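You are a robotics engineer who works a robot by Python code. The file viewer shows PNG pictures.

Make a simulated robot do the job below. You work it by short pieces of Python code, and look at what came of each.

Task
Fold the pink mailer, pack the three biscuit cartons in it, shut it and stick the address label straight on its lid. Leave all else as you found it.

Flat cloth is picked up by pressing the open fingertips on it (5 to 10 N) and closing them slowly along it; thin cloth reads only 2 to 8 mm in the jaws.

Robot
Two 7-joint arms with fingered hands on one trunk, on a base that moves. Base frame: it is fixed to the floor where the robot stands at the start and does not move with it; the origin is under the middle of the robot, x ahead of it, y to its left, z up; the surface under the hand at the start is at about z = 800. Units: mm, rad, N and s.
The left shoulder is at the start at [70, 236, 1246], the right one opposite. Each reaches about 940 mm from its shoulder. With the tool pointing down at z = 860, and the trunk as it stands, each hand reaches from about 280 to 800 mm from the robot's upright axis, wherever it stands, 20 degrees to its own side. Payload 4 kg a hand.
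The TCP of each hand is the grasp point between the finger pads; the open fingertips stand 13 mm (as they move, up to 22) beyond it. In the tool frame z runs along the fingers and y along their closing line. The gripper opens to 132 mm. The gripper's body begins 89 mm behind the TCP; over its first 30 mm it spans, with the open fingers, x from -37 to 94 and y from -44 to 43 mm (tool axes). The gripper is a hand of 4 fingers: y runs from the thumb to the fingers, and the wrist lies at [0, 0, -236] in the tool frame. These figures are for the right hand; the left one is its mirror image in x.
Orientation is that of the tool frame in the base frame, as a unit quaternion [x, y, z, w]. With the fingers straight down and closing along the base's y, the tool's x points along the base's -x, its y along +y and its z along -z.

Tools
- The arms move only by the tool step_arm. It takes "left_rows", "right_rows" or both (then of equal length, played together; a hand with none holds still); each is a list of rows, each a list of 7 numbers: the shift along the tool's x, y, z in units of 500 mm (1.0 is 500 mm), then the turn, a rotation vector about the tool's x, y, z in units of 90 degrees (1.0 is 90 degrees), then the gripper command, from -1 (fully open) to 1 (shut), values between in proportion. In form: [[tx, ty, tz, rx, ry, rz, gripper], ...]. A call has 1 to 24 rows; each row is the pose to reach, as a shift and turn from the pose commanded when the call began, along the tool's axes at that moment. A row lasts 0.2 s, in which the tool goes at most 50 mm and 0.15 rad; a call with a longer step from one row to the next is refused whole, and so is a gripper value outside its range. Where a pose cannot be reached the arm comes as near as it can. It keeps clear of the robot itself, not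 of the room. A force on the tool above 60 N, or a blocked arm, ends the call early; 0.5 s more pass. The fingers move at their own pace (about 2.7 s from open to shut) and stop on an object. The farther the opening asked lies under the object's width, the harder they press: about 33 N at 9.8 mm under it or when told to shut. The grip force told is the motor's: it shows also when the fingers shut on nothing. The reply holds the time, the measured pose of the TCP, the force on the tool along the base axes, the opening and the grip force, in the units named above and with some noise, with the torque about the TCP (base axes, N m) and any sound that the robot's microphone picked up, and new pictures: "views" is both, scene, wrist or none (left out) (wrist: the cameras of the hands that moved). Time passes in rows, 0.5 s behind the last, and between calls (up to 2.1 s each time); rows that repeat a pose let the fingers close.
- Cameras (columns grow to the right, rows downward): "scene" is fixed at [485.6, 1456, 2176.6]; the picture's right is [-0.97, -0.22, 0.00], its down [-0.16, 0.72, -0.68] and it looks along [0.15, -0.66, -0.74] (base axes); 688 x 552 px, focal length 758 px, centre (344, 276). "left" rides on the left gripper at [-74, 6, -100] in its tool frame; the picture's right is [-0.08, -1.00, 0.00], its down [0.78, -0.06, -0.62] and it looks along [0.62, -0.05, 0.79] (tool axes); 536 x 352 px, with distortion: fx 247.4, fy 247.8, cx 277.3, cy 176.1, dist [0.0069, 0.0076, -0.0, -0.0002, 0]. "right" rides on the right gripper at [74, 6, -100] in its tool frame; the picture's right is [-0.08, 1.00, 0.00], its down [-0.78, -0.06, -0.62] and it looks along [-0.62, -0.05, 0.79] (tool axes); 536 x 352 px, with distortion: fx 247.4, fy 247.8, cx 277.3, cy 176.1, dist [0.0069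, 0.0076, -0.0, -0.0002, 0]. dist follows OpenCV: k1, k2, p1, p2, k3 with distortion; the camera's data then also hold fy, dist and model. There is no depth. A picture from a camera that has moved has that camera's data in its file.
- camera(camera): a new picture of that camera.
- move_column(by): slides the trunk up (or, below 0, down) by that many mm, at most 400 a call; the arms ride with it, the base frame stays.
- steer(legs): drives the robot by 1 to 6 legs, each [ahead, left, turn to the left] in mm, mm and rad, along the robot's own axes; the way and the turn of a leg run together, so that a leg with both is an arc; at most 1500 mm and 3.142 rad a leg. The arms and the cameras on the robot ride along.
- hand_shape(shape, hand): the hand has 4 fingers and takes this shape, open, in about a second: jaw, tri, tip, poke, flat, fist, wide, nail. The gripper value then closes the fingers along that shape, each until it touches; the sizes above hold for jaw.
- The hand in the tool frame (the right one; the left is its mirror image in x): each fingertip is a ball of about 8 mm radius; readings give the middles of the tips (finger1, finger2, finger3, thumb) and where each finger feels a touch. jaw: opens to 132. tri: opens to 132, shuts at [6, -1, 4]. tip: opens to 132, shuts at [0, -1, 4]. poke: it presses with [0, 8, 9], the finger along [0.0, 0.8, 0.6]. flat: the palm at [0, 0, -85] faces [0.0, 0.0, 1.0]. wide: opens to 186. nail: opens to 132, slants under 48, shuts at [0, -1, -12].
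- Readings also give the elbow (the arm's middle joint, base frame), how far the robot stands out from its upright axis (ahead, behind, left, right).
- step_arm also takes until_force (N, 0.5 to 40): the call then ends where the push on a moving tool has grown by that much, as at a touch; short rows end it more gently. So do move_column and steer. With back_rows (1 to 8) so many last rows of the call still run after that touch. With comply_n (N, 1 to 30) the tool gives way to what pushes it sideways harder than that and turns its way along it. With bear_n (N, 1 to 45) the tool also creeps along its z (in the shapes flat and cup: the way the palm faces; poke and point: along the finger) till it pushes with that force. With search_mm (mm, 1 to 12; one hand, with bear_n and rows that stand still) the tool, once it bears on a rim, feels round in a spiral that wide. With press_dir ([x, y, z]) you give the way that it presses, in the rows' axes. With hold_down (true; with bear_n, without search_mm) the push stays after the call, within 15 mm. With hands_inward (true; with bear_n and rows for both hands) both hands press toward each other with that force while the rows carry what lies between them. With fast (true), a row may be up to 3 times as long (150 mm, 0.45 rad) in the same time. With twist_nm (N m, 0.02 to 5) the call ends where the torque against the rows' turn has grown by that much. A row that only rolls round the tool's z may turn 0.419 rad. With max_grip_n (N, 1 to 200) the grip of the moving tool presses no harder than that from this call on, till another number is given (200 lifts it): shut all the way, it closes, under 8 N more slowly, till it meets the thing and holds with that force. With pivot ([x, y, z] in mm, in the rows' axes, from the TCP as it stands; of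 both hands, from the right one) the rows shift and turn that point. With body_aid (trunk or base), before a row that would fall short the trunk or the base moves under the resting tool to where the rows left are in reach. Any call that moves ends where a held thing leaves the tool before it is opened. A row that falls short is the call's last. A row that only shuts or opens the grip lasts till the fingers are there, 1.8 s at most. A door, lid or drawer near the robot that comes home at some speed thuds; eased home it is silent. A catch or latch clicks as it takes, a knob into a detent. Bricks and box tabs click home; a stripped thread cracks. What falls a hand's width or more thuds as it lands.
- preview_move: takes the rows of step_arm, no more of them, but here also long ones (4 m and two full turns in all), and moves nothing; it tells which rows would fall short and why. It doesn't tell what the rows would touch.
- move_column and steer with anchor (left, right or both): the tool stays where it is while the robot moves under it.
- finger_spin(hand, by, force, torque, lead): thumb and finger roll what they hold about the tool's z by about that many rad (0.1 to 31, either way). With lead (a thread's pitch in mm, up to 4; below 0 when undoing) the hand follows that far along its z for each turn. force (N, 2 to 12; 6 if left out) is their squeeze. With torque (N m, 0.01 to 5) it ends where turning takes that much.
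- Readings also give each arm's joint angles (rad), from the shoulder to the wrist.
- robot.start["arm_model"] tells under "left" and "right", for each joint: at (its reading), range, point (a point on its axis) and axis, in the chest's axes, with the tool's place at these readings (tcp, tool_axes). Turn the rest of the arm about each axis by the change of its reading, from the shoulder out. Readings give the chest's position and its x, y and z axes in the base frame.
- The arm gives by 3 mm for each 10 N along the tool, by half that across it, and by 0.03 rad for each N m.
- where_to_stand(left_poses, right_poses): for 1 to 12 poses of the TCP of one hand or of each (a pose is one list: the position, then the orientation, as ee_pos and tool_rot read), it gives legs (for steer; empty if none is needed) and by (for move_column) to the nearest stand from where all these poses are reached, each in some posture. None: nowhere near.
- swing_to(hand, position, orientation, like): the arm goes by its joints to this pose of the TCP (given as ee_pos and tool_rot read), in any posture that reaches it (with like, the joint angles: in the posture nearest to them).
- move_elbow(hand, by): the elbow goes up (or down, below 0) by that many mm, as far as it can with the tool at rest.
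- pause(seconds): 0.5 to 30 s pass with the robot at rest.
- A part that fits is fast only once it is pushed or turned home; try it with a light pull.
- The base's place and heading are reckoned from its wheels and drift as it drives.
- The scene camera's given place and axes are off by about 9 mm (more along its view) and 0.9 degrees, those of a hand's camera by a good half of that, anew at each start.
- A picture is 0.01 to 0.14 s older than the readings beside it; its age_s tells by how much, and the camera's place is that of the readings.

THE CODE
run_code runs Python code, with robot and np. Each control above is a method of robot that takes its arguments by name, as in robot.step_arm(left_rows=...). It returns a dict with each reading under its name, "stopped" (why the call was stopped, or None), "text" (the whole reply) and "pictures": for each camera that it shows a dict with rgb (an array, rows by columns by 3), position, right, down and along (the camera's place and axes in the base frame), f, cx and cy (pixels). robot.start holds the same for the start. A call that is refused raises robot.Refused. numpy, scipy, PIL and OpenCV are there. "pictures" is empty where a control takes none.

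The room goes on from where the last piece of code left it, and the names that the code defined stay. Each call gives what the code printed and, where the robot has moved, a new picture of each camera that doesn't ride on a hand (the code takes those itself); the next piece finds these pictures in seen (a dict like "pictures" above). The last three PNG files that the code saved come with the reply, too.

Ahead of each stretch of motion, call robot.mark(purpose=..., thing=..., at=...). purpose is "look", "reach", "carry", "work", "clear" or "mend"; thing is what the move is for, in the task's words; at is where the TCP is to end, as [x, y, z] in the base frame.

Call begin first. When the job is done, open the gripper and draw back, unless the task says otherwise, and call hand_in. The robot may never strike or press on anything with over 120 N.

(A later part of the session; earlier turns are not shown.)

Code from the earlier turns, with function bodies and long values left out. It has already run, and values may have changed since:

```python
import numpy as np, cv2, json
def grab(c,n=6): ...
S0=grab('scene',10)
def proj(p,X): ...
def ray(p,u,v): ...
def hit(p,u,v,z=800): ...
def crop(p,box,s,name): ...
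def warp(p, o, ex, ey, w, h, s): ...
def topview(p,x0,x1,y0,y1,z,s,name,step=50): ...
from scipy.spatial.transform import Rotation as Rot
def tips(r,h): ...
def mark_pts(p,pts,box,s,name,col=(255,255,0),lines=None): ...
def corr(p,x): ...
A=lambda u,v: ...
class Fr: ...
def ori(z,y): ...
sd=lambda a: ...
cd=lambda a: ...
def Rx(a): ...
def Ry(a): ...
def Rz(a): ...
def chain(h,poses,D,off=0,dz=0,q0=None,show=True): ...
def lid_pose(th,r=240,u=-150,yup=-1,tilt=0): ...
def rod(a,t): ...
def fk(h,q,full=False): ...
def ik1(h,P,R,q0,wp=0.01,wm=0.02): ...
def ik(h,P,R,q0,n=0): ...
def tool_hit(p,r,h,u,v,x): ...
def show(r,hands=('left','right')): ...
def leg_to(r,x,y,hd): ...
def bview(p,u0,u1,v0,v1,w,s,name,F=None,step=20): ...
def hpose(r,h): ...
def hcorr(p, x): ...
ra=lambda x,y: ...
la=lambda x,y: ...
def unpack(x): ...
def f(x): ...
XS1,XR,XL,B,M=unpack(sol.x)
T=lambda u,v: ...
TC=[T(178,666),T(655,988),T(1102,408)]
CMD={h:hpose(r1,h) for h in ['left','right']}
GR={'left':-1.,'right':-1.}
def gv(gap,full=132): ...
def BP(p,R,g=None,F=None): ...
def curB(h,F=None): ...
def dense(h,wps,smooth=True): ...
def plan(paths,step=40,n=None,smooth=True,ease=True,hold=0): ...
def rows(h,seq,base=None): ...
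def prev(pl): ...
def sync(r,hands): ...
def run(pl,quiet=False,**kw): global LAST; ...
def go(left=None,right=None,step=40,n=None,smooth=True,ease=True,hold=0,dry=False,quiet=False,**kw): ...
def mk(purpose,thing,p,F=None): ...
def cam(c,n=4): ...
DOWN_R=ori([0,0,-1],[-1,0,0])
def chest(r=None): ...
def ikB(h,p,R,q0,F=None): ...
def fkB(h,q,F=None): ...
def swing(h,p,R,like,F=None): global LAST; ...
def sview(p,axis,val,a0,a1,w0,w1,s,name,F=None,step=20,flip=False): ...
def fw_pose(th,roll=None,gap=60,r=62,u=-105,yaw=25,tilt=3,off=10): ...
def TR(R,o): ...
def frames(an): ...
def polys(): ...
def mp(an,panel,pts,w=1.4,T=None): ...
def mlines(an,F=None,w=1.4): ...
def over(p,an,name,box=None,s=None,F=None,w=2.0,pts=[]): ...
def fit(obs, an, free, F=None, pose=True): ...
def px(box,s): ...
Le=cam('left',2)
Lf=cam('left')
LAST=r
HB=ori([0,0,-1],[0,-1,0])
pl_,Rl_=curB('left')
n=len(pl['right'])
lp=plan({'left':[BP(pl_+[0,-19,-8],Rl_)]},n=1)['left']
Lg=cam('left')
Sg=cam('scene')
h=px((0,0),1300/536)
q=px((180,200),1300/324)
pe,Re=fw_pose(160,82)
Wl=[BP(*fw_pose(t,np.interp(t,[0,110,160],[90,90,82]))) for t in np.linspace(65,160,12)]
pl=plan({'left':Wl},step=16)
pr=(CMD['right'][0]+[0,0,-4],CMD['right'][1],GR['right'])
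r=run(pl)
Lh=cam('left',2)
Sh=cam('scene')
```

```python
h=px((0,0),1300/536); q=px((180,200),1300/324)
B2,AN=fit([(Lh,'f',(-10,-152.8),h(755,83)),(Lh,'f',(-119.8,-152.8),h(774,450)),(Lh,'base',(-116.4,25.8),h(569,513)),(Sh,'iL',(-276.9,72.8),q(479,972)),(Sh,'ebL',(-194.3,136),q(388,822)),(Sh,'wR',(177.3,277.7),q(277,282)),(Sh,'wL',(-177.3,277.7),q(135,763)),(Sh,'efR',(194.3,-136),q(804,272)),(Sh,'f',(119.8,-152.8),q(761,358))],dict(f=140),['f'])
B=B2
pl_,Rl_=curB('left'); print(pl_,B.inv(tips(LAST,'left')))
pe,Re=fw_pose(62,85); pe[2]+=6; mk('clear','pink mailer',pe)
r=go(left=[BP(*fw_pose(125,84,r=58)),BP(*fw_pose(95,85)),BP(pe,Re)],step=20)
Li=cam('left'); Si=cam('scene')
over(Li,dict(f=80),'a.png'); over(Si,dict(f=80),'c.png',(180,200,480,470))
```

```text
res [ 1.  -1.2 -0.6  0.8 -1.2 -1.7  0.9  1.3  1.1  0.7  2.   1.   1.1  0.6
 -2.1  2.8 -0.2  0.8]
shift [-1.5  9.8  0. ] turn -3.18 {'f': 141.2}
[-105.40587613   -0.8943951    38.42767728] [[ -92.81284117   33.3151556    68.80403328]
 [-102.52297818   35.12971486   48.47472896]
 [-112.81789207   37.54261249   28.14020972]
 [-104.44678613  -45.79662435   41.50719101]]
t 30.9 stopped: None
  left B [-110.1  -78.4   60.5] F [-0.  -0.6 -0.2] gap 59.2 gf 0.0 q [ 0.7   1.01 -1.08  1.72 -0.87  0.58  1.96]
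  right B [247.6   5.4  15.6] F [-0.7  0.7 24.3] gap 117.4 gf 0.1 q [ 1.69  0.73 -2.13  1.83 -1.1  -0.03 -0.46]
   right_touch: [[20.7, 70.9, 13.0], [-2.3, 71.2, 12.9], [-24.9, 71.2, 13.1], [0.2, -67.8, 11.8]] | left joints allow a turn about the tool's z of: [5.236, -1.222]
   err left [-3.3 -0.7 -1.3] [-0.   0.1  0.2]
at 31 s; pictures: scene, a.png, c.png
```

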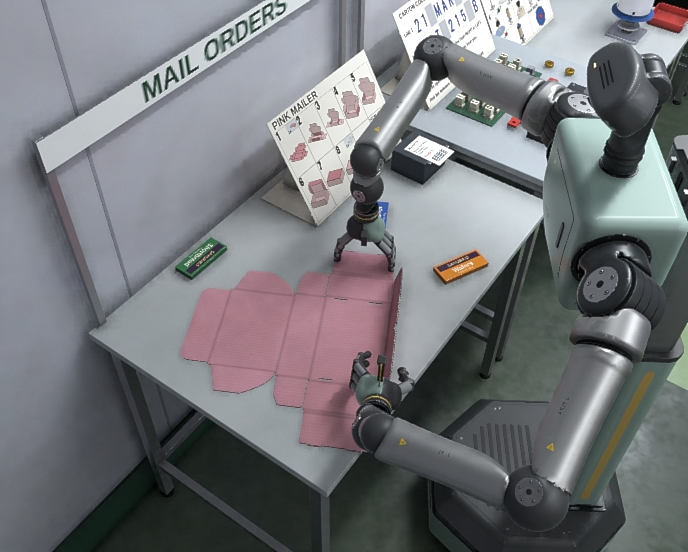

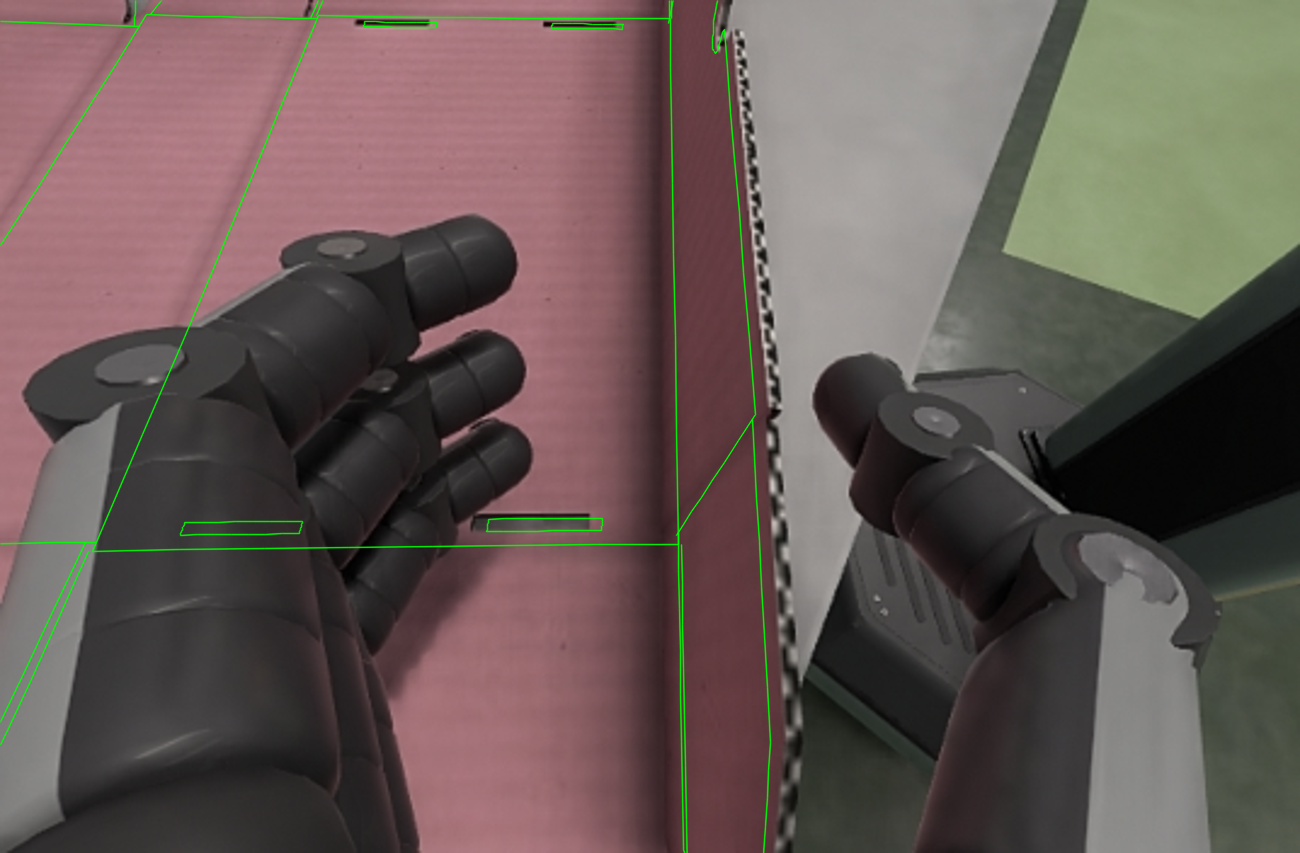

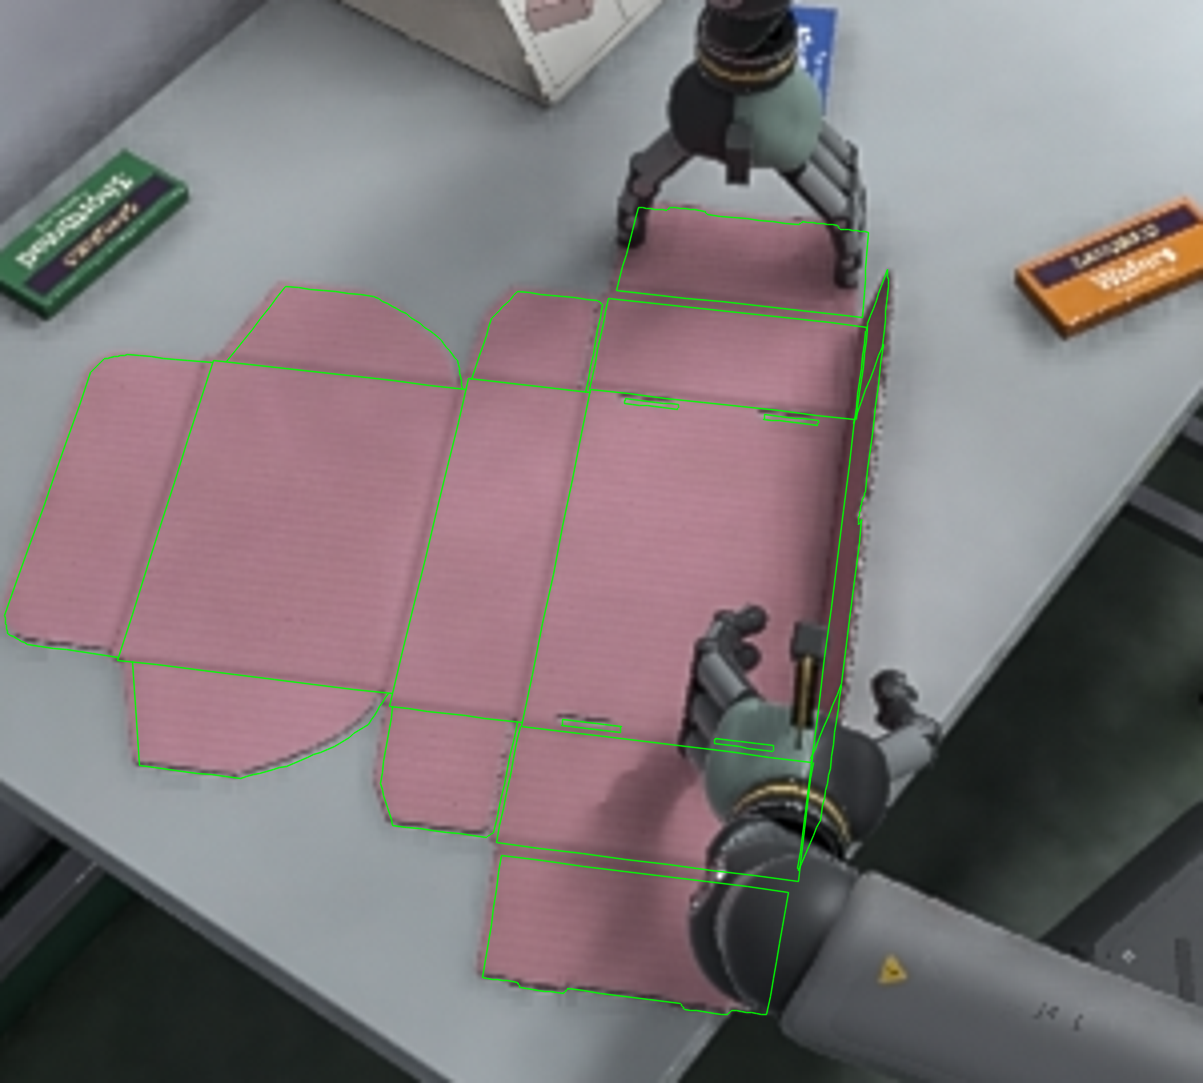

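```python
h=px((0,0),1300/536); q=px((180,200),1300/324)
B,AN=fit([(Li,'f',(-10,-152.8),h(737,32)),(Li,'f',(-119.8,-152.8),h(774,412)),(Li,'base',(-116.4,-57.8),h(589,521)),(Li,'base',(-116.4,-25.8),h(473,522)),(Li,'base',(116.4,-25.8),h(544,22)),(Li,'base',(116.4,57.8),h(356,20)),(Si,'iL',(-276.9,72.8),q(479,972)),(Si,'ebL',(-194.3,136),q(388,822)),(Si,'wR',(177.3,277.7),q(279,282)),(Si,'wL',(-177.3,277.7),q(135,763))],dict(f=75),['f'])
def thumb_off(gap): return np.array([0,-(gap/2+9.5),4])
Rear=Rx(-78)@ori([cd(25),sd(25),-0.05],[0,0,1])
def earpt(k,phi,wall,d=55,r=42,off=10.5):
    s=-1 if k[-1]=='L' else 1; q=-1 if k[1]=='f' else 1
    return mp({k:phi,k[1]:wall},k,[(s*(119.8+d),q*(79.2+r),1.4-off)])[0]
Wl=[BP(earpt('efL',0,62)-Rear@thumb_off(60),Rear)]
for phi in np.linspace(15,135,9):
    wall=75+12*cd(phi)*min(1,phi/45); t=earpt('efL',phi,wall); print(phi,round(wall),t.round())
    Wl.append(BP(t-Rear@thumb_off(60),Rear))
mk('work','pink mailer',B.inv(Wl[-1][0]))
pl=go(left=Wl,step=20,dry=True); r=run(pl)
Lj=cam('left',2); Sj=cam('scene')
over(Lj,dict(f=67,efL=135),'a.png'); over(Sj,dict(f=67,efL=135),'c.png',(280,280,440,470))
```

```text
res [ 0.1  0.3 -0.1 -0.  -0.1 -0.5  0.7 -0.5 -0.1  0.8  0.   0.8 -0.8  0.5
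 -0.5  0.   0.2  0.4 -0.4 -0.1]
shift [1.2 3.6 0. ] turn -0.02 {'f': 74.2}
15.0 79 [-176.  -83.   43.]
30.0 82 [-173.  -67.   46.]
45.0 83 [-166.  -53.   47.]
60.0 81 [-156.  -44.   50.]
75.0 78 [-144.  -39.   53.]
90.0 75 [-130.  -37.   56.]
105.0 72 [-116.  -39.   59.]
120.0 69 [-101.  -45.   60.]
135.0 67 [-88. -53.  58.]
rows 13
PREVIEW every row is in reach
left fingertips at the last pose, as now bent (base frame): [[702.0, 479.0, 892.0], [706.0, 489.0, 872.0], [709.0, 499.0, 852.0], [630.0, 488.0, 858.0]]
t 34.0 stopped: None
  left B [-92. -15.  68.] F [ 0.1 -0.  -0.4] gap 59.4 gf 0.2 q [ 0.8   0.88 -1.09  1.57 -0.89  0.56  1.87]
  right B [247.    3.5  15.6] F [ 0.2  2.3 23.9] gap 116.8 gf 0.2 q [ 1.69  0.74 -2.12  1.83 -1.09 -0.02 -0.47]
   left_touch: [-, -, -, [-5.9, -43.7, 14.0]] | right_touch: [[24.2, 71.5, 12.8], [0.8, 71.9, 11.0], [-22.4, 71.3, 12.4], [0.4, -67.9, 11.0]] | left joints allow a turn about the tool's z of: [5.411, -1.222]
   err left [-1.9 -0.1  0.5] [0.1 0.3 0.5]
at 34 s; pictures: scene, a.png, c.png
```

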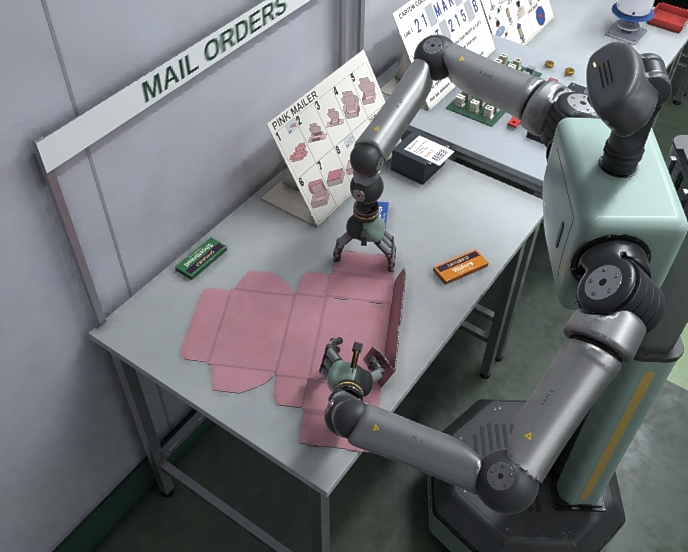

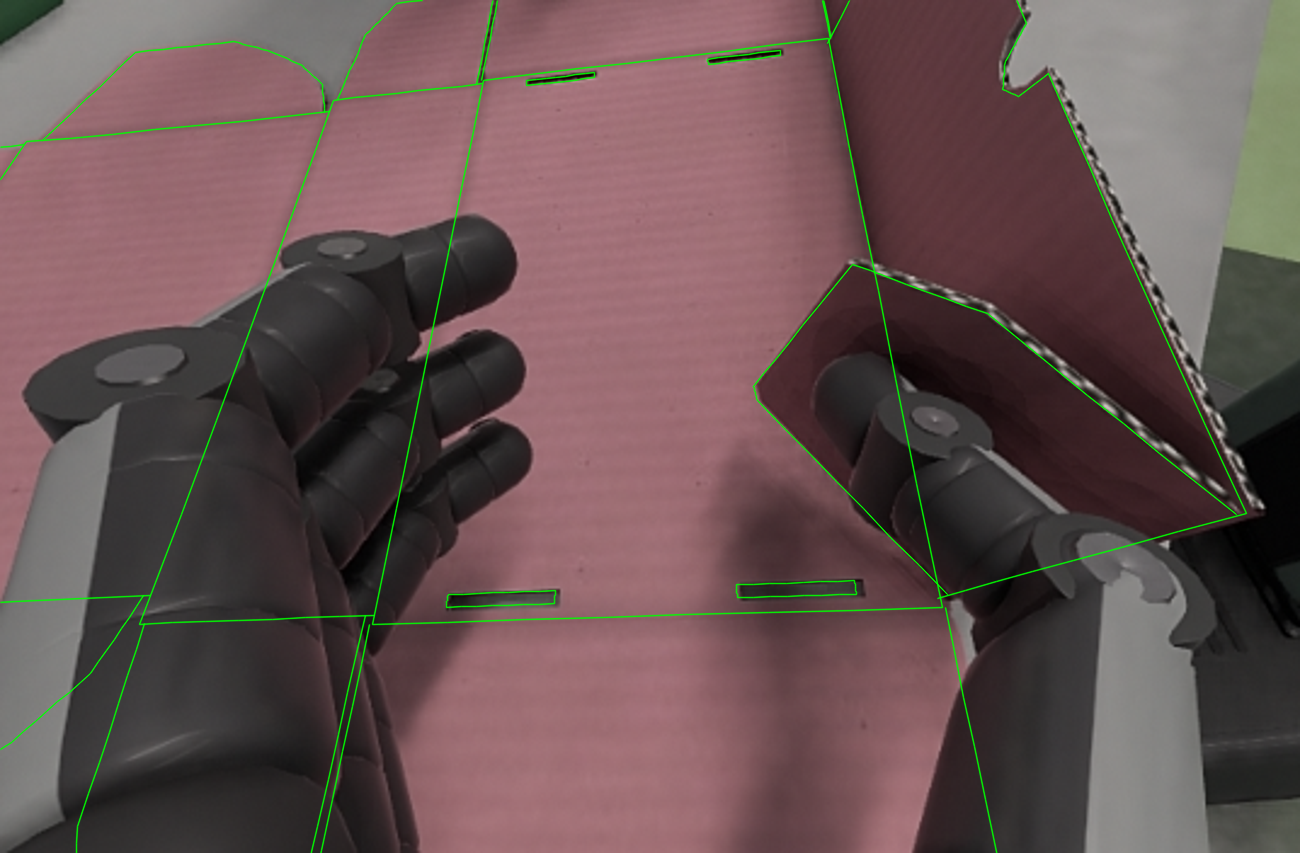

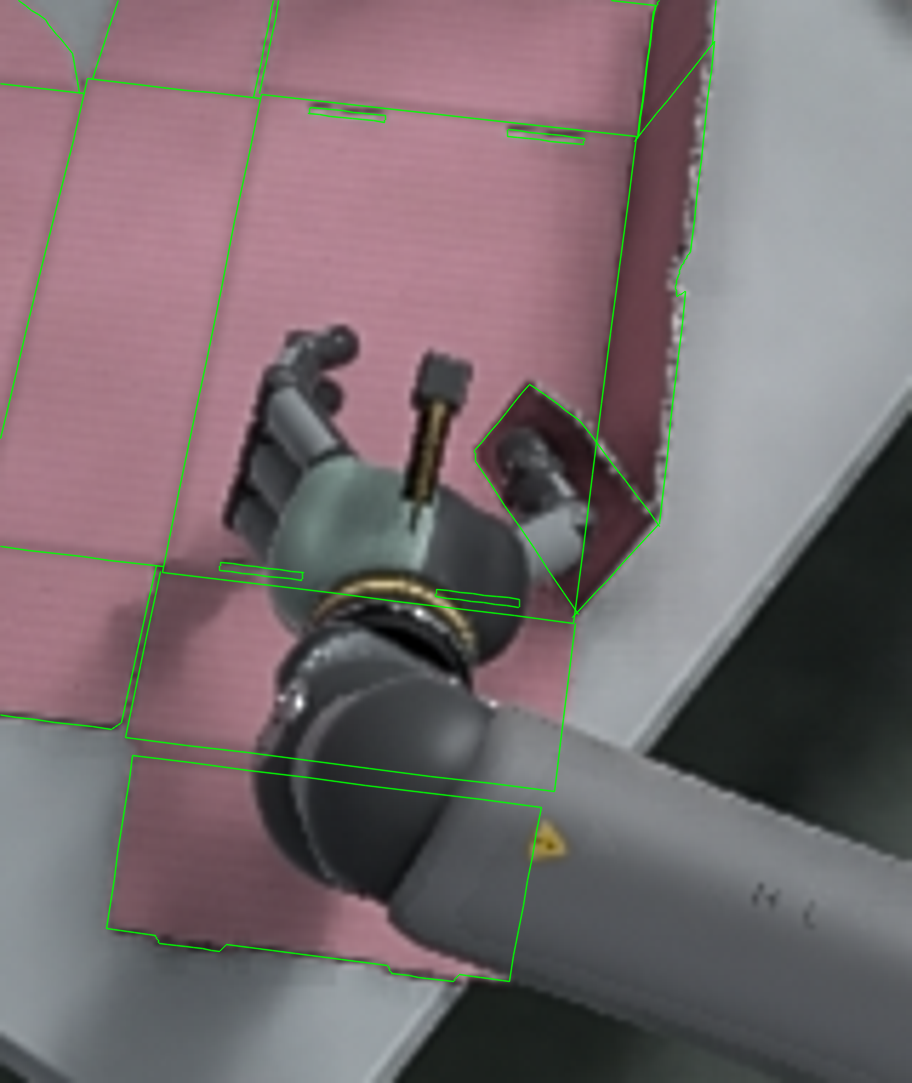

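```python
Wl=[BP(earpt('efL',phi,wall)-Rear@thumb_off(60),Rear) for phi,wall in [(143,65),(150,64)]]
r=go(left=Wl,n=2)
Lk=cam('left',2); over(Lk,dict(f=64,efL=150),'a.png')
# scoop pose, worked out only
def scoopR(yaw,pitch,side=1): return ori([side*cd(yaw)*cd(pitch),sd(yaw)*cd(pitch),-sd(pitch)],[0,0,1])
for yaw,pitch in [(30,38),(35,38),(20,38)]:
    R=scoopR(yaw,pitch); p=np.array([-178,190,11])-R@thumb_off(132)
    q_,e,er,pts=ikB('left',p,R,LAST['left_joint angles']); print(yaw,p.round(),q_.round(2),round(e),pts[3].round(),pts[5].round())
```

```text
t 35.1 stopped: None
  left B [-81.3 -25.3  63.7] F [-0.1  0.5  0.5] gap 59.4 gf 0.0 q [ 0.76  0.88 -1.08  1.61 -0.87  0.52  1.88]
  right B [247.    3.6  15.5] F [ 0.9  3.6 23. ] gap 117.0 gf 0.1 q [ 1.69  0.74 -2.13  1.82 -1.09 -0.02 -0.46]
   left_touch: [-, -, -, [-6.4, -43.9, 13.5]] | right_touch: [[21.9, 71.9, 13.5], [-1.3, 71.0, 12.8], -, [-0.1, -68.9, 10.4]] | left joints allow a turn about the tool's z of: [5.411, -1.222]
   err left [-2.   0.8 -0.6] [0.1 0.2 0.6]
30 [-140.  212.   73.] [ 1.22  0.59 -1.46  1.02 -0.67  0.43  0.89] 0 [-386. -193.  345.] [-302.  119.  219.]
35 [-143.  215.   73.] [ 1.18  0.63 -1.39  1.1  -0.65  0.31  0.95] 0 [-395. -203.  336.] [-295.  108.  219.]
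20 [-137.  205.   73.] [ 1.33  0.5  -1.66  0.84 -0.67  0.69  0.81] 0 [-360. -169.  365.] [-312.  141.  219.]
at 35 s; pictures: scene, a.png
```

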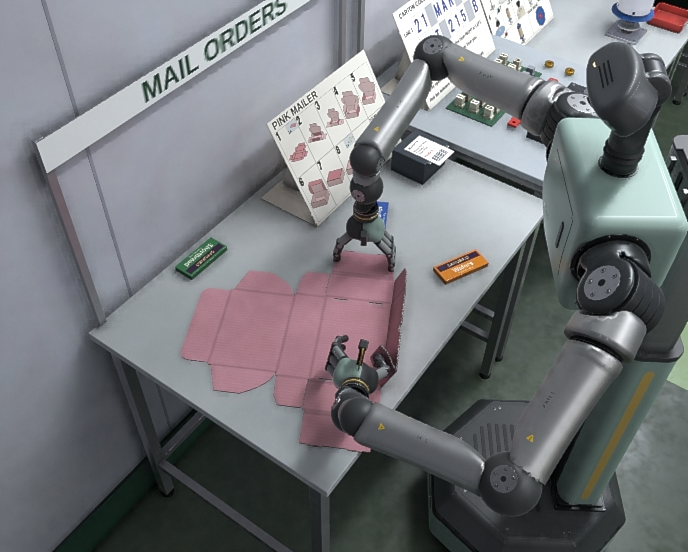

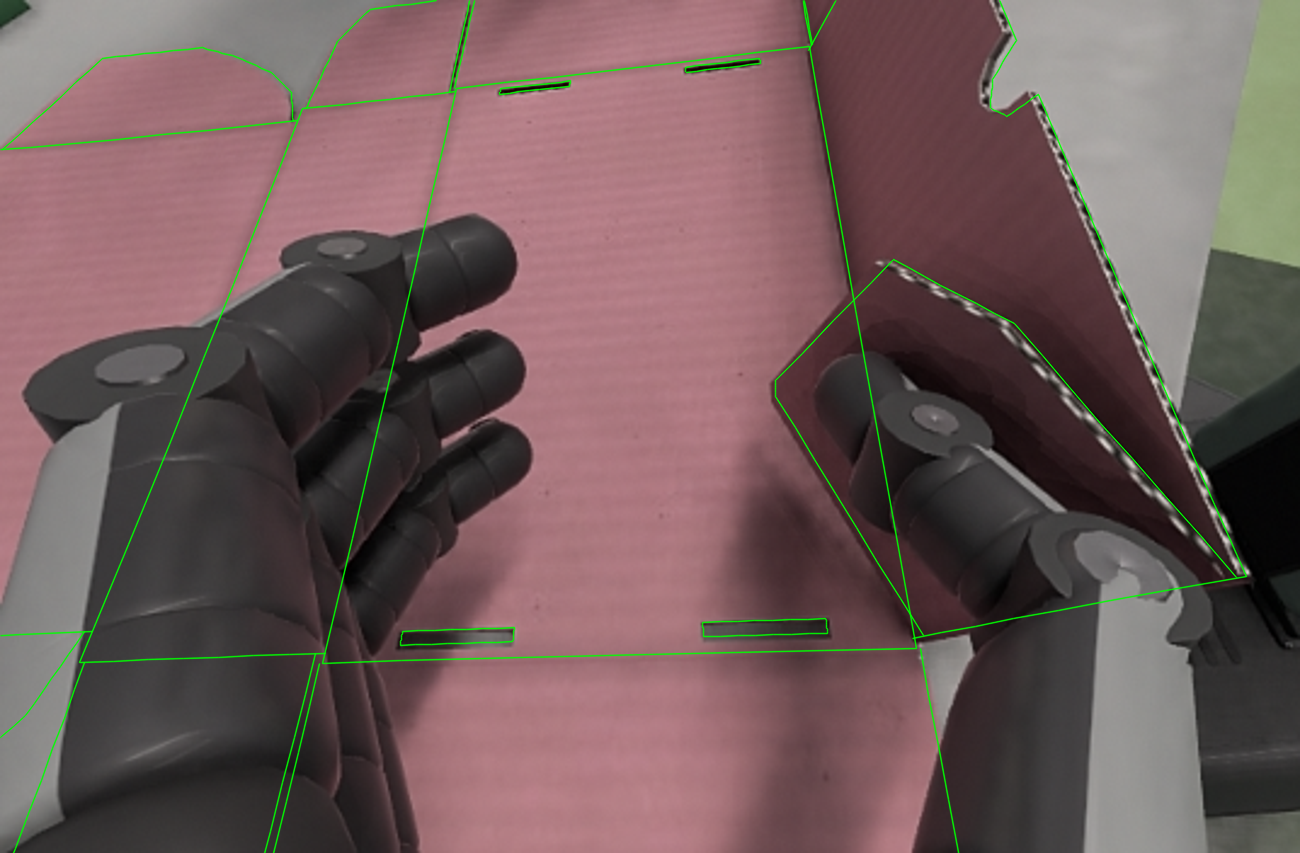

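```python
Sc=corr(S0,XS1); crop(Sc,(80,290,360,520),4.5,'a.png')
tcB=[B.inv(t) for t in TC]; print(np.round(tcB))
def edged(p,F=None):
    F=F or B; t=[F.inv(x)[:2] for x in TC]; out=[]
    for a,b,s in ((t[1],t[0],1),(t[1],t[2],-1)):
        d=(b-a)/np.linalg.norm(b-a); n=np.array([-d[1],d[0]])*s; out.append(float((np.array(p[:2])-a)@n))
    return np.round(out)   # overhang beyond left edge, front edge
for sh in [(0,0),(-95,30),(-110,20),(-115,30)]:
    print(sh,{k:edged(np.array(p)+sh).tolist() for k,p in dict(wing1=(-177,278),wing2=(-177,223),tuck=(-103,372),baseFL=(-122,-79),inFL=(-277,-73),inBL=(-277,73)).items()})
print('shoulder',fkB('left',LAST['left_joint angles'])[2][1].round())
for yaw in [30,45,60]:
    R=scoopR(yaw,8); p=np.array([-165-110,266+20,-10])-R@thumb_off(100)
    q_,e,er,pts=ikB('left',p,R,LAST['left_joint angles']); print(yaw,p.round(),q_.round(2),round(e),pts[3].round(),pts[5].round())
```

```text
[[ -68.  598.    2.]
 [-380.   -3.    2.]
 [ 539. -472.    2.]]
(0, 0) {'wing1': [-50.0, -342.0], 'wing2': [-76.0, -293.0], 'tuck': [-73.0, -460.0], 'baseFL': [-264.0, -49.0], 'inFL': [-123.0, 16.0], 'inBL': [-56.0, -114.0]}
(-95, 30) {'wing1': [48.0, -326.0], 'wing2': [22.0, -277.0], 'tuck': [25.0, -443.0], 'baseFL': [-165.0, -33.0], 'inFL': [-25.0, 32.0], 'inBL': [42.0, -98.0]}
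(-110, 20) {'wing1': [57.0, -310.0], 'wing2': [31.0, -261.0], 'tuck': [34.0, -428.0], 'baseFL': [-157.0, -17.0], 'inFL': [-16.0, 48.0], 'inBL': [51.0, -82.0]}
(-115, 30) {'wing1': [66.0, -317.0], 'wing2': [40.0, -268.0], 'tuck': [43.0, -434.0], 'baseFL': [-148.0, -24.0], 'inFL': [-7.0, 41.0], 'inBL': [60.0, -89.0]}
shoulder [-189. -463.  445.]
30 [-271.  288.   49.] [ 1.06  0.37 -1.49  0.18  0.    1.2   1.1 ] 47 [-314. -180.  284.] [-442.  113.  117.]
45 [-272.  289.   49.] [ 1.01  0.34 -1.34  0.18  0.    1.04  1.07] 16 [-306. -183.  273.] [-426.  106.   94.]
60 [-273.  290.   49.] [ 0.85  0.52 -1.11  0.66 -0.    0.59  0.97] 0 [-360. -232.  247.] [-390.   87.   82.]
at 35 s; pictures: a.png
```

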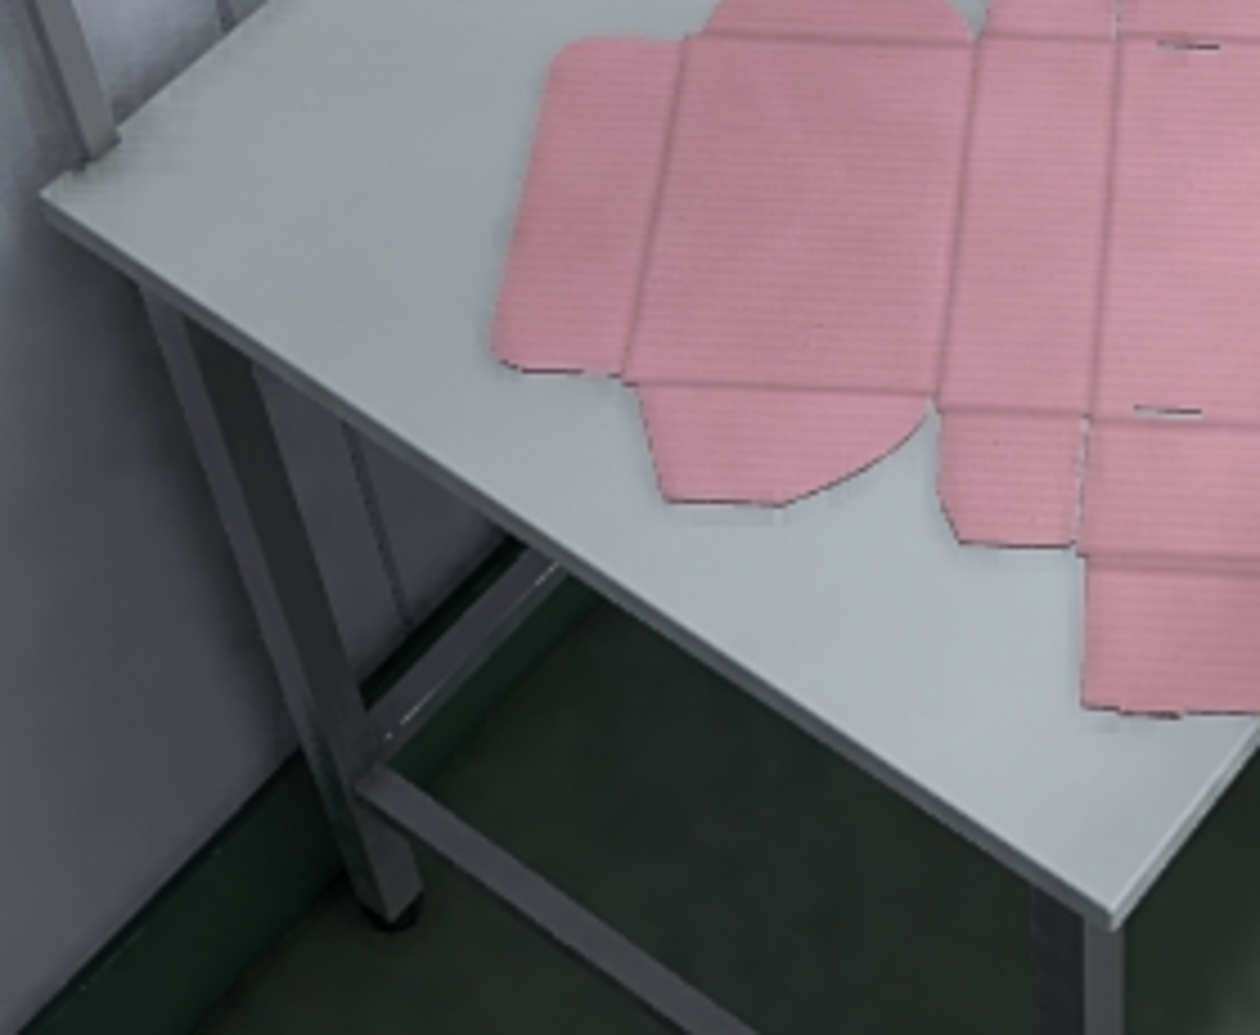

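```python
Bn=Fr(B.P([-75,20,0]),B.ang+np.radians(6)); print(np.degrees(Bn.ang),{k:edged(p,Bn).tolist() for k,p in dict(wing1=(-177,278),wing2=(-177,223),baseFL=(-122,-79),inFL=(-277,-73),inBL=(-277,73),thumb=(-166,266)).items()})
def handR(yaw,pitch,roll,side=1):
    z=np.array([side*cd(yaw)*cd(pitch),sd(yaw)*cd(pitch),-sd(pitch)]); R=ori(z,[0,0,1])
    return Rot.from_rotvec(-side*z*np.radians(roll)).as_matrix()@R    # roll>0: tool y from up toward the back
def lidpt(tb,tl,u,r,off=10): return mp(dict(b=tb,lid=tl),'lid',[(u,79.2+r,1.4-off)])[0]
def lidpath():
    K=[(0,0,-166,187,46,8,0,100),(10,3,-164,187,42,8,0,110),(25,10,-155,183,35,10,25,125),(42,16,-140,170,25,12,62,132),(58,18,-122,148,14,15,85,132),(75,18,-108,125,6,18,85,132),(95,20,-102,112,2,20,85,132),(115,22,-100,108,0,20,83,132),(133,25,-100,108,0,20,80,132)]
    return [(lidpt(tb,tl,u,r)-handR(y,p,ro)@thumb_off(g),handR(y,p,ro),g,lidpt(tb,tl,u,r)) for tb,tl,u,r,y,p,ro,g in K]
q_=LAST['left_joint angles']
for p,R,g,t in lidpath():
    q_,e,er,pts=ikB('left',p,R,q_,F=Bn); print(t.round(),'fing',(p+R@[0,g/2+8,5]).round(),'cam',(p+R@[-84,6,-105]).round(),q_.round(2),round(e),pts[5].round())
```

```text
10.242812043772513 {'wing1': [41.0, -295.0], 'wing2': [11.0, -249.0], 'baseFL': [-201.0, -26.0], 'inFL': [-69.0, 53.0], 'inBL': [12.0, -69.0], 'thumb': [25.0, -291.0]}
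[-166.  266.   -9.] fing [-154.  279.  108.] cam [-174.  137.   71.] [ 0.89  0.52 -1.17  0.6  -0.06  0.75  0.96] 0 [-326.  101.   84.]
[-164.  264.   30.] fing [-150.  277.  156.] cam [-181.  136.  115.] [ 0.94  0.6  -1.17  0.72 -0.15  0.75  0.96] 0 [-334.  111.  127.]
[-155.  241.   87.] fing [-170.  304.  214.] cam [-203.  155.  211.] [ 1.1   0.61 -1.19  0.65 -0.44  0.86  1.28] 0 [-357.  137.  193.]
[-140.  193.  127.] fing [-182.  320.  196.] cam [-229.  188.  260.] [ 1.24  0.51 -1.5   0.4  -0.36  1.18  2.02] 0 [-375.  158.  212.]
[-122.  146.  134.] fing [-154.  291.  146.] cam [-219.  198.  249.] [ 1.25  0.45 -1.7   0.32 -0.24  1.37  2.49] 0 [-364.  163.  202.]
[-108.  106.  124.] fing [-119.  254.  136.] cam [-191.  171.  244.] [ 1.3   0.5  -1.76  0.5  -0.46  1.35  2.27] 0 [-341.  157.  205.]
[-102.   66.  114.] fing [-102.  215.  126.] cam [-176.  137.  236.] [ 1.31  0.59 -1.69  0.71 -0.7   1.23  2.05] 0 [-328.  133.  202.]
[-100.   30.   99.] fing [-93. 178. 116.] cam [-171.  100.  224.] [ 1.25  0.68 -1.59  0.88 -0.8   1.13  1.92] 0 [-323.  105.  190.]
[-100.    1.   77.] fing [-90. 148. 101.] cam [-169.   67.  206.] [ 1.16  0.76 -1.5   1.02 -0.81  1.03  1.85] 0 [-321.   75.  172.]
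at 35 s; pictures: none, as the robot has not moved
```

```python
LP=lidpath(); p0,R0l,g0,t0=LP[0]
pr,Rr=curB('right'); print(pr)
p_pre=p0+[-48,-22,22]
mk('carry','pink mailer',pr,Bn)
Lw=[BP(np.array([-105,-30,62])-Rear@thumb_off(60),Rear),BP(np.array([-165,15,85])-Rear@thumb_off(66),Rear,gv(66)),
    BP([-215,150,105],handR(30,14,35),gv(88),Bn),BP(p_pre,R0l,gv(100),Bn)]
pl=plan({'left':Lw},step=42); n=len(pl['left']); print(n)
pr2=pr+[0,0,6]
rp=plan({'right':[BP(pr2,Rr,None,Bn)]},n=n-4)['right']
rp=[(p*[1,1,0]+[0,0,800+pr2[2]],R,g) for p,R,g in rp]
pl['right']=[(B.P(pr2),CMD['right'][1],GR['right'])]*4+rp
prev(pl); r=run(pl)
Sm=cam('scene'); Lm=cam('left')
over(Sm,dict(f=74,efL=87),'c.png',(160,220,460,500),F=Bn); over(Lm,dict(f=74,efL=87),'a.png',F=Bn)
```

```text
[2.47404129e+02 7.16799399e-02 3.50000000e+00]
16
PREVIEW every row is in reach
left fingertips at the last pose, as now bent (base frame): [[904.0, 708.0, 910.0], [917.0, 727.0, 910.0], [930.0, 746.0, 910.0], [907.0, 734.0, 834.0]]
right fingertips at the last pose, as now bent (base frame): [[688.0, 195.0, 805.0], [684.0, 218.0, 805.0], [677.0, 240.0, 805.0], [814.0, 249.0, 807.0]]
t 39.5 stopped: None
  left B [-313.8  241.7   71. ] F [-0.1 -0.8  0.1] gap 98.4 gf 0.0 q [ 0.82  0.7  -1.04  0.81 -0.17  0.72  0.9 ]
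  right B [172.1  47.5  14.1] F [ 2.8 -0.6 12.1] gap 117.1 gf 0.0 q [ 1.65  0.51 -2.07  1.61 -1.11  0.06 -0.54]
   right_touch: [[22.8, 70.4, 12.6], [0.3, 70.9, 13.1], [-22.8, 69.7, 12.7], [0.6, -69.8, 11.1]] | left joints allow a turn about the tool's z of: [5.061, -2.967] | right joints allow a turn about the tool's z of: [3.665, -2.618]
   err left [-3.1 -2.2 -1.9] [-0.1  0.3  0.3]
   err right [1.1 1.5 4.6] [-0.7  0.  -0.1]
at 40 s; pictures: scene, c.png, a.png
```

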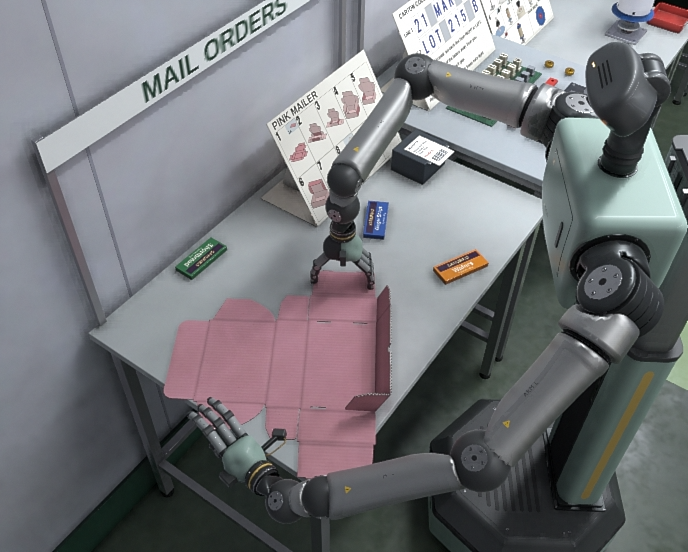

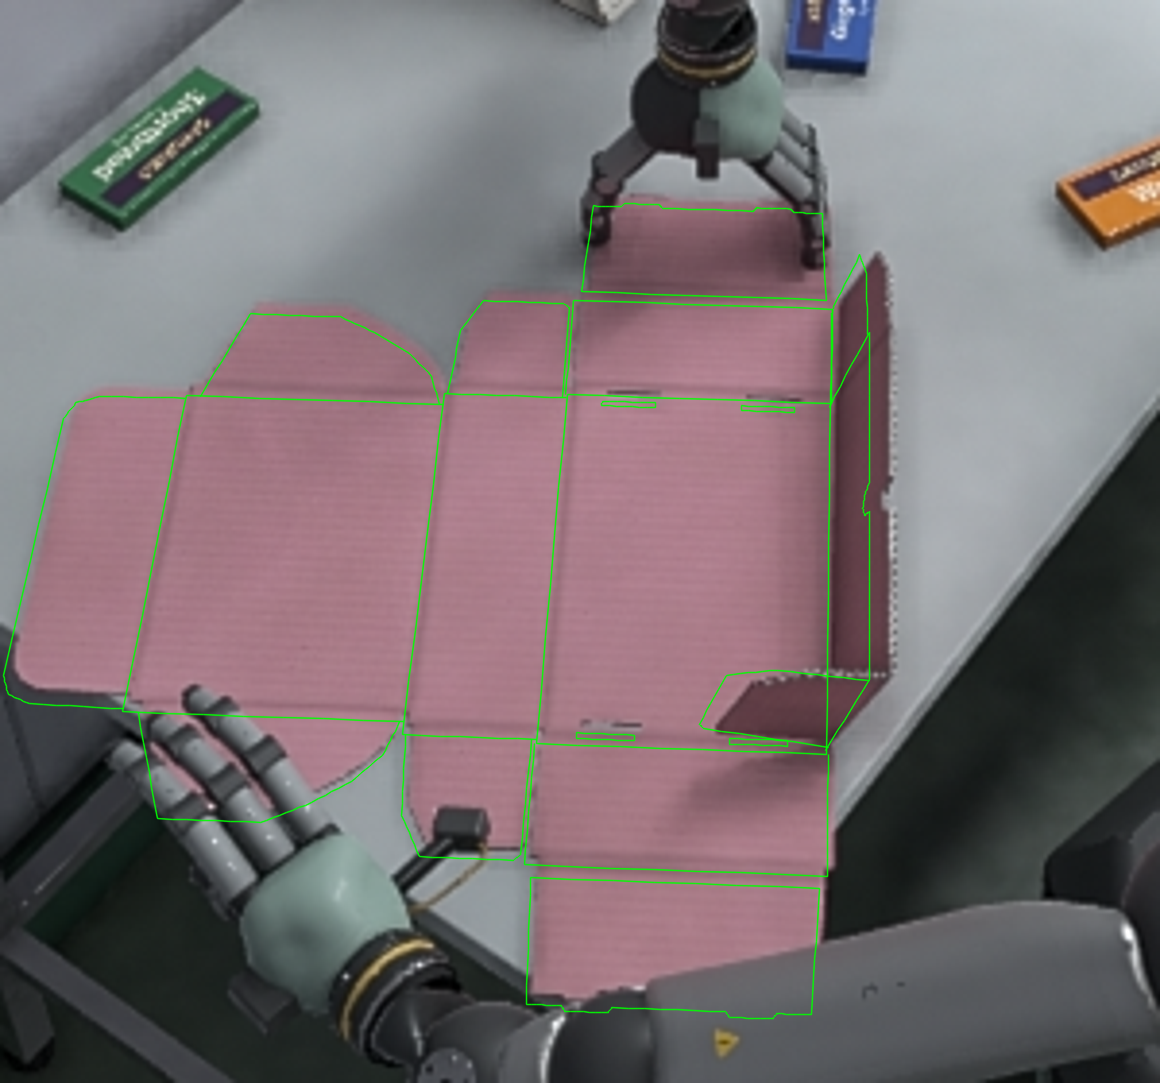

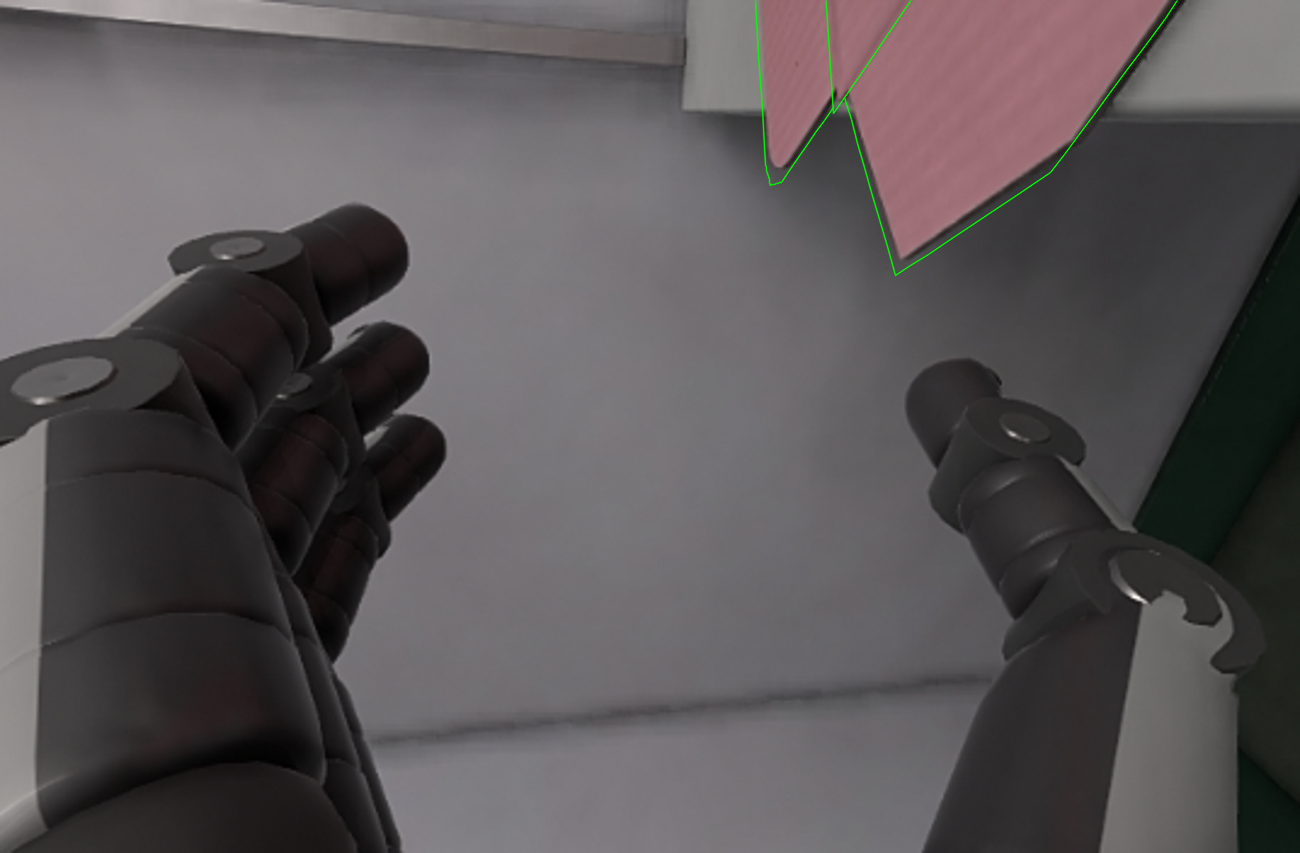

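```python
h=px((0,0),1300/536); q=px((160,220),1300/336)
B,AN=fit([(Lm,'wL',(-177.3,277.7),h(902,259)),(Lm,'wL',(-177.3,222.7),h(1074,139)),(Sm,'iL',(-276.9,72.8),q(529,995)),(Sm,'ebL',(-194.3,136),q(425,847)),(Sm,'wR',(177.3,277.7),q(257,302)),(Sm,'base',(116.4,57.8),q(606,392)),(Sm,'base',(116.4,-57.8),q(801,400)),(Sm,'base',(-116.4,25.8),q(641,724)),
 (Sm,'f',(-119.8,-152.8),q(891,674)),(Sm,'efR',(194.3,-136),q(878,253)),(Sm,'efL',(-194.3,-136),q(752,683)),(Sm,'efL',(-194.3,-84),q(716,727))],dict(f=67,efL=87),['f','efL'],F=Bn)
over(Sm,AN,'c.png',(160,220,460,500)); print(edged((-166,266)),edged((-177,278)),curB('right')[0])
```

```text
res [ 0.5 -0.8 -1.5 -0.3  2.1  0.3  1.   0.7 -0.3  1.9  0.4  1.4 -0.4  0.8
  0.5  1.6  0.4  0.  -1.  -0.6  0.5 -0.6 -0.3  0.6]
shift [ 4.8 -3.9  0. ] turn 0.32 {'f': 67.4, 'efL': 78.0}
[  20. -289.] [  36. -293.] [242.60237353   2.65012375   9.5       ]
at 40 s; pictures: c.png
```

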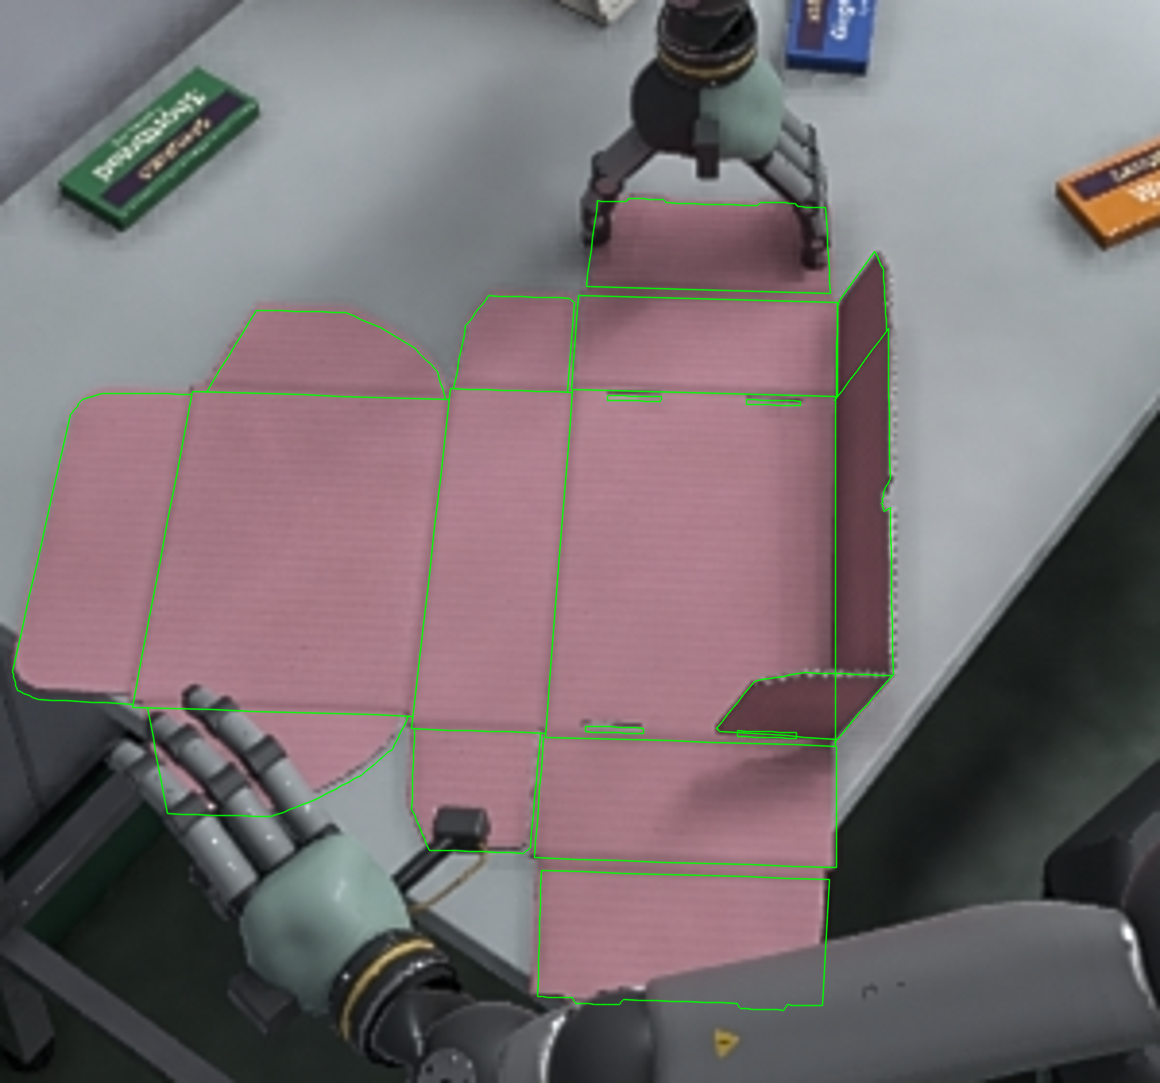

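```python
LP=lidpath(); p0,R0l,g0,t0=LP[0]; cmp_=np.array([3,1,0])
mk('reach','pink mailer',p0)
pl=plan({'left':[BP(p0+[-30,-16,-7],R0l),BP(p0+cmp_+[0,0,-7],R0l)]},n=4)
pl['right']=[(CMD['right'][0]+[0,0,-6.5],CMD['right'][1],GR['right'])]*4
r=run(pl)
Ln=cam('left',2); over(Ln,AN,'a.png')
mk('work','pink mailer',LP[4][0])
pl=go(left=[BP(p+cmp_,R,gv(g)) for p,R,g,t in LP[:5]],step=34,dry=True)
```

```text
t 40.9 stopped: None
  left B [-163.7  269.2   43.9] F [ 0.3 -0.3  0.7] gap 98.4 gf 0.0 q [ 0.84  0.54 -1.06  0.67 -0.14  0.7   0.86]
  right B [244.1   4.5  14.7] F [ 3.8  2.4 24.6] gap 117.6 gf 0.0 q [ 1.65  0.5  -2.07  1.59 -1.11  0.07 -0.55]
   right_touch: [[23.2, 72.0, 13.3], [-1.1, 71.6, 13.4], [-24.2, 70.7, 12.5], [-0.4, -68.4, 10.7]] | left joints allow a turn about the tool's z of: [4.712, -2.793] | right joints allow a turn about the tool's z of: [3.665, -2.618]
   err left [-3.7 -1.1  0. ] [0.  0.1 0.3]
   err right [ 1.5  1.9 11.7] [-0.9 -0.2  0.1]
rows 17
PREVIEW every row is in reach
left fingertips at the last pose, as now bent (base frame): [[945.0, 665.0, 967.0], [944.0, 671.0, 944.0], [943.0, 677.0, 922.0], [838.0, 626.0, 935.0]]
at 41 s; pictures: scene, a.png
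```

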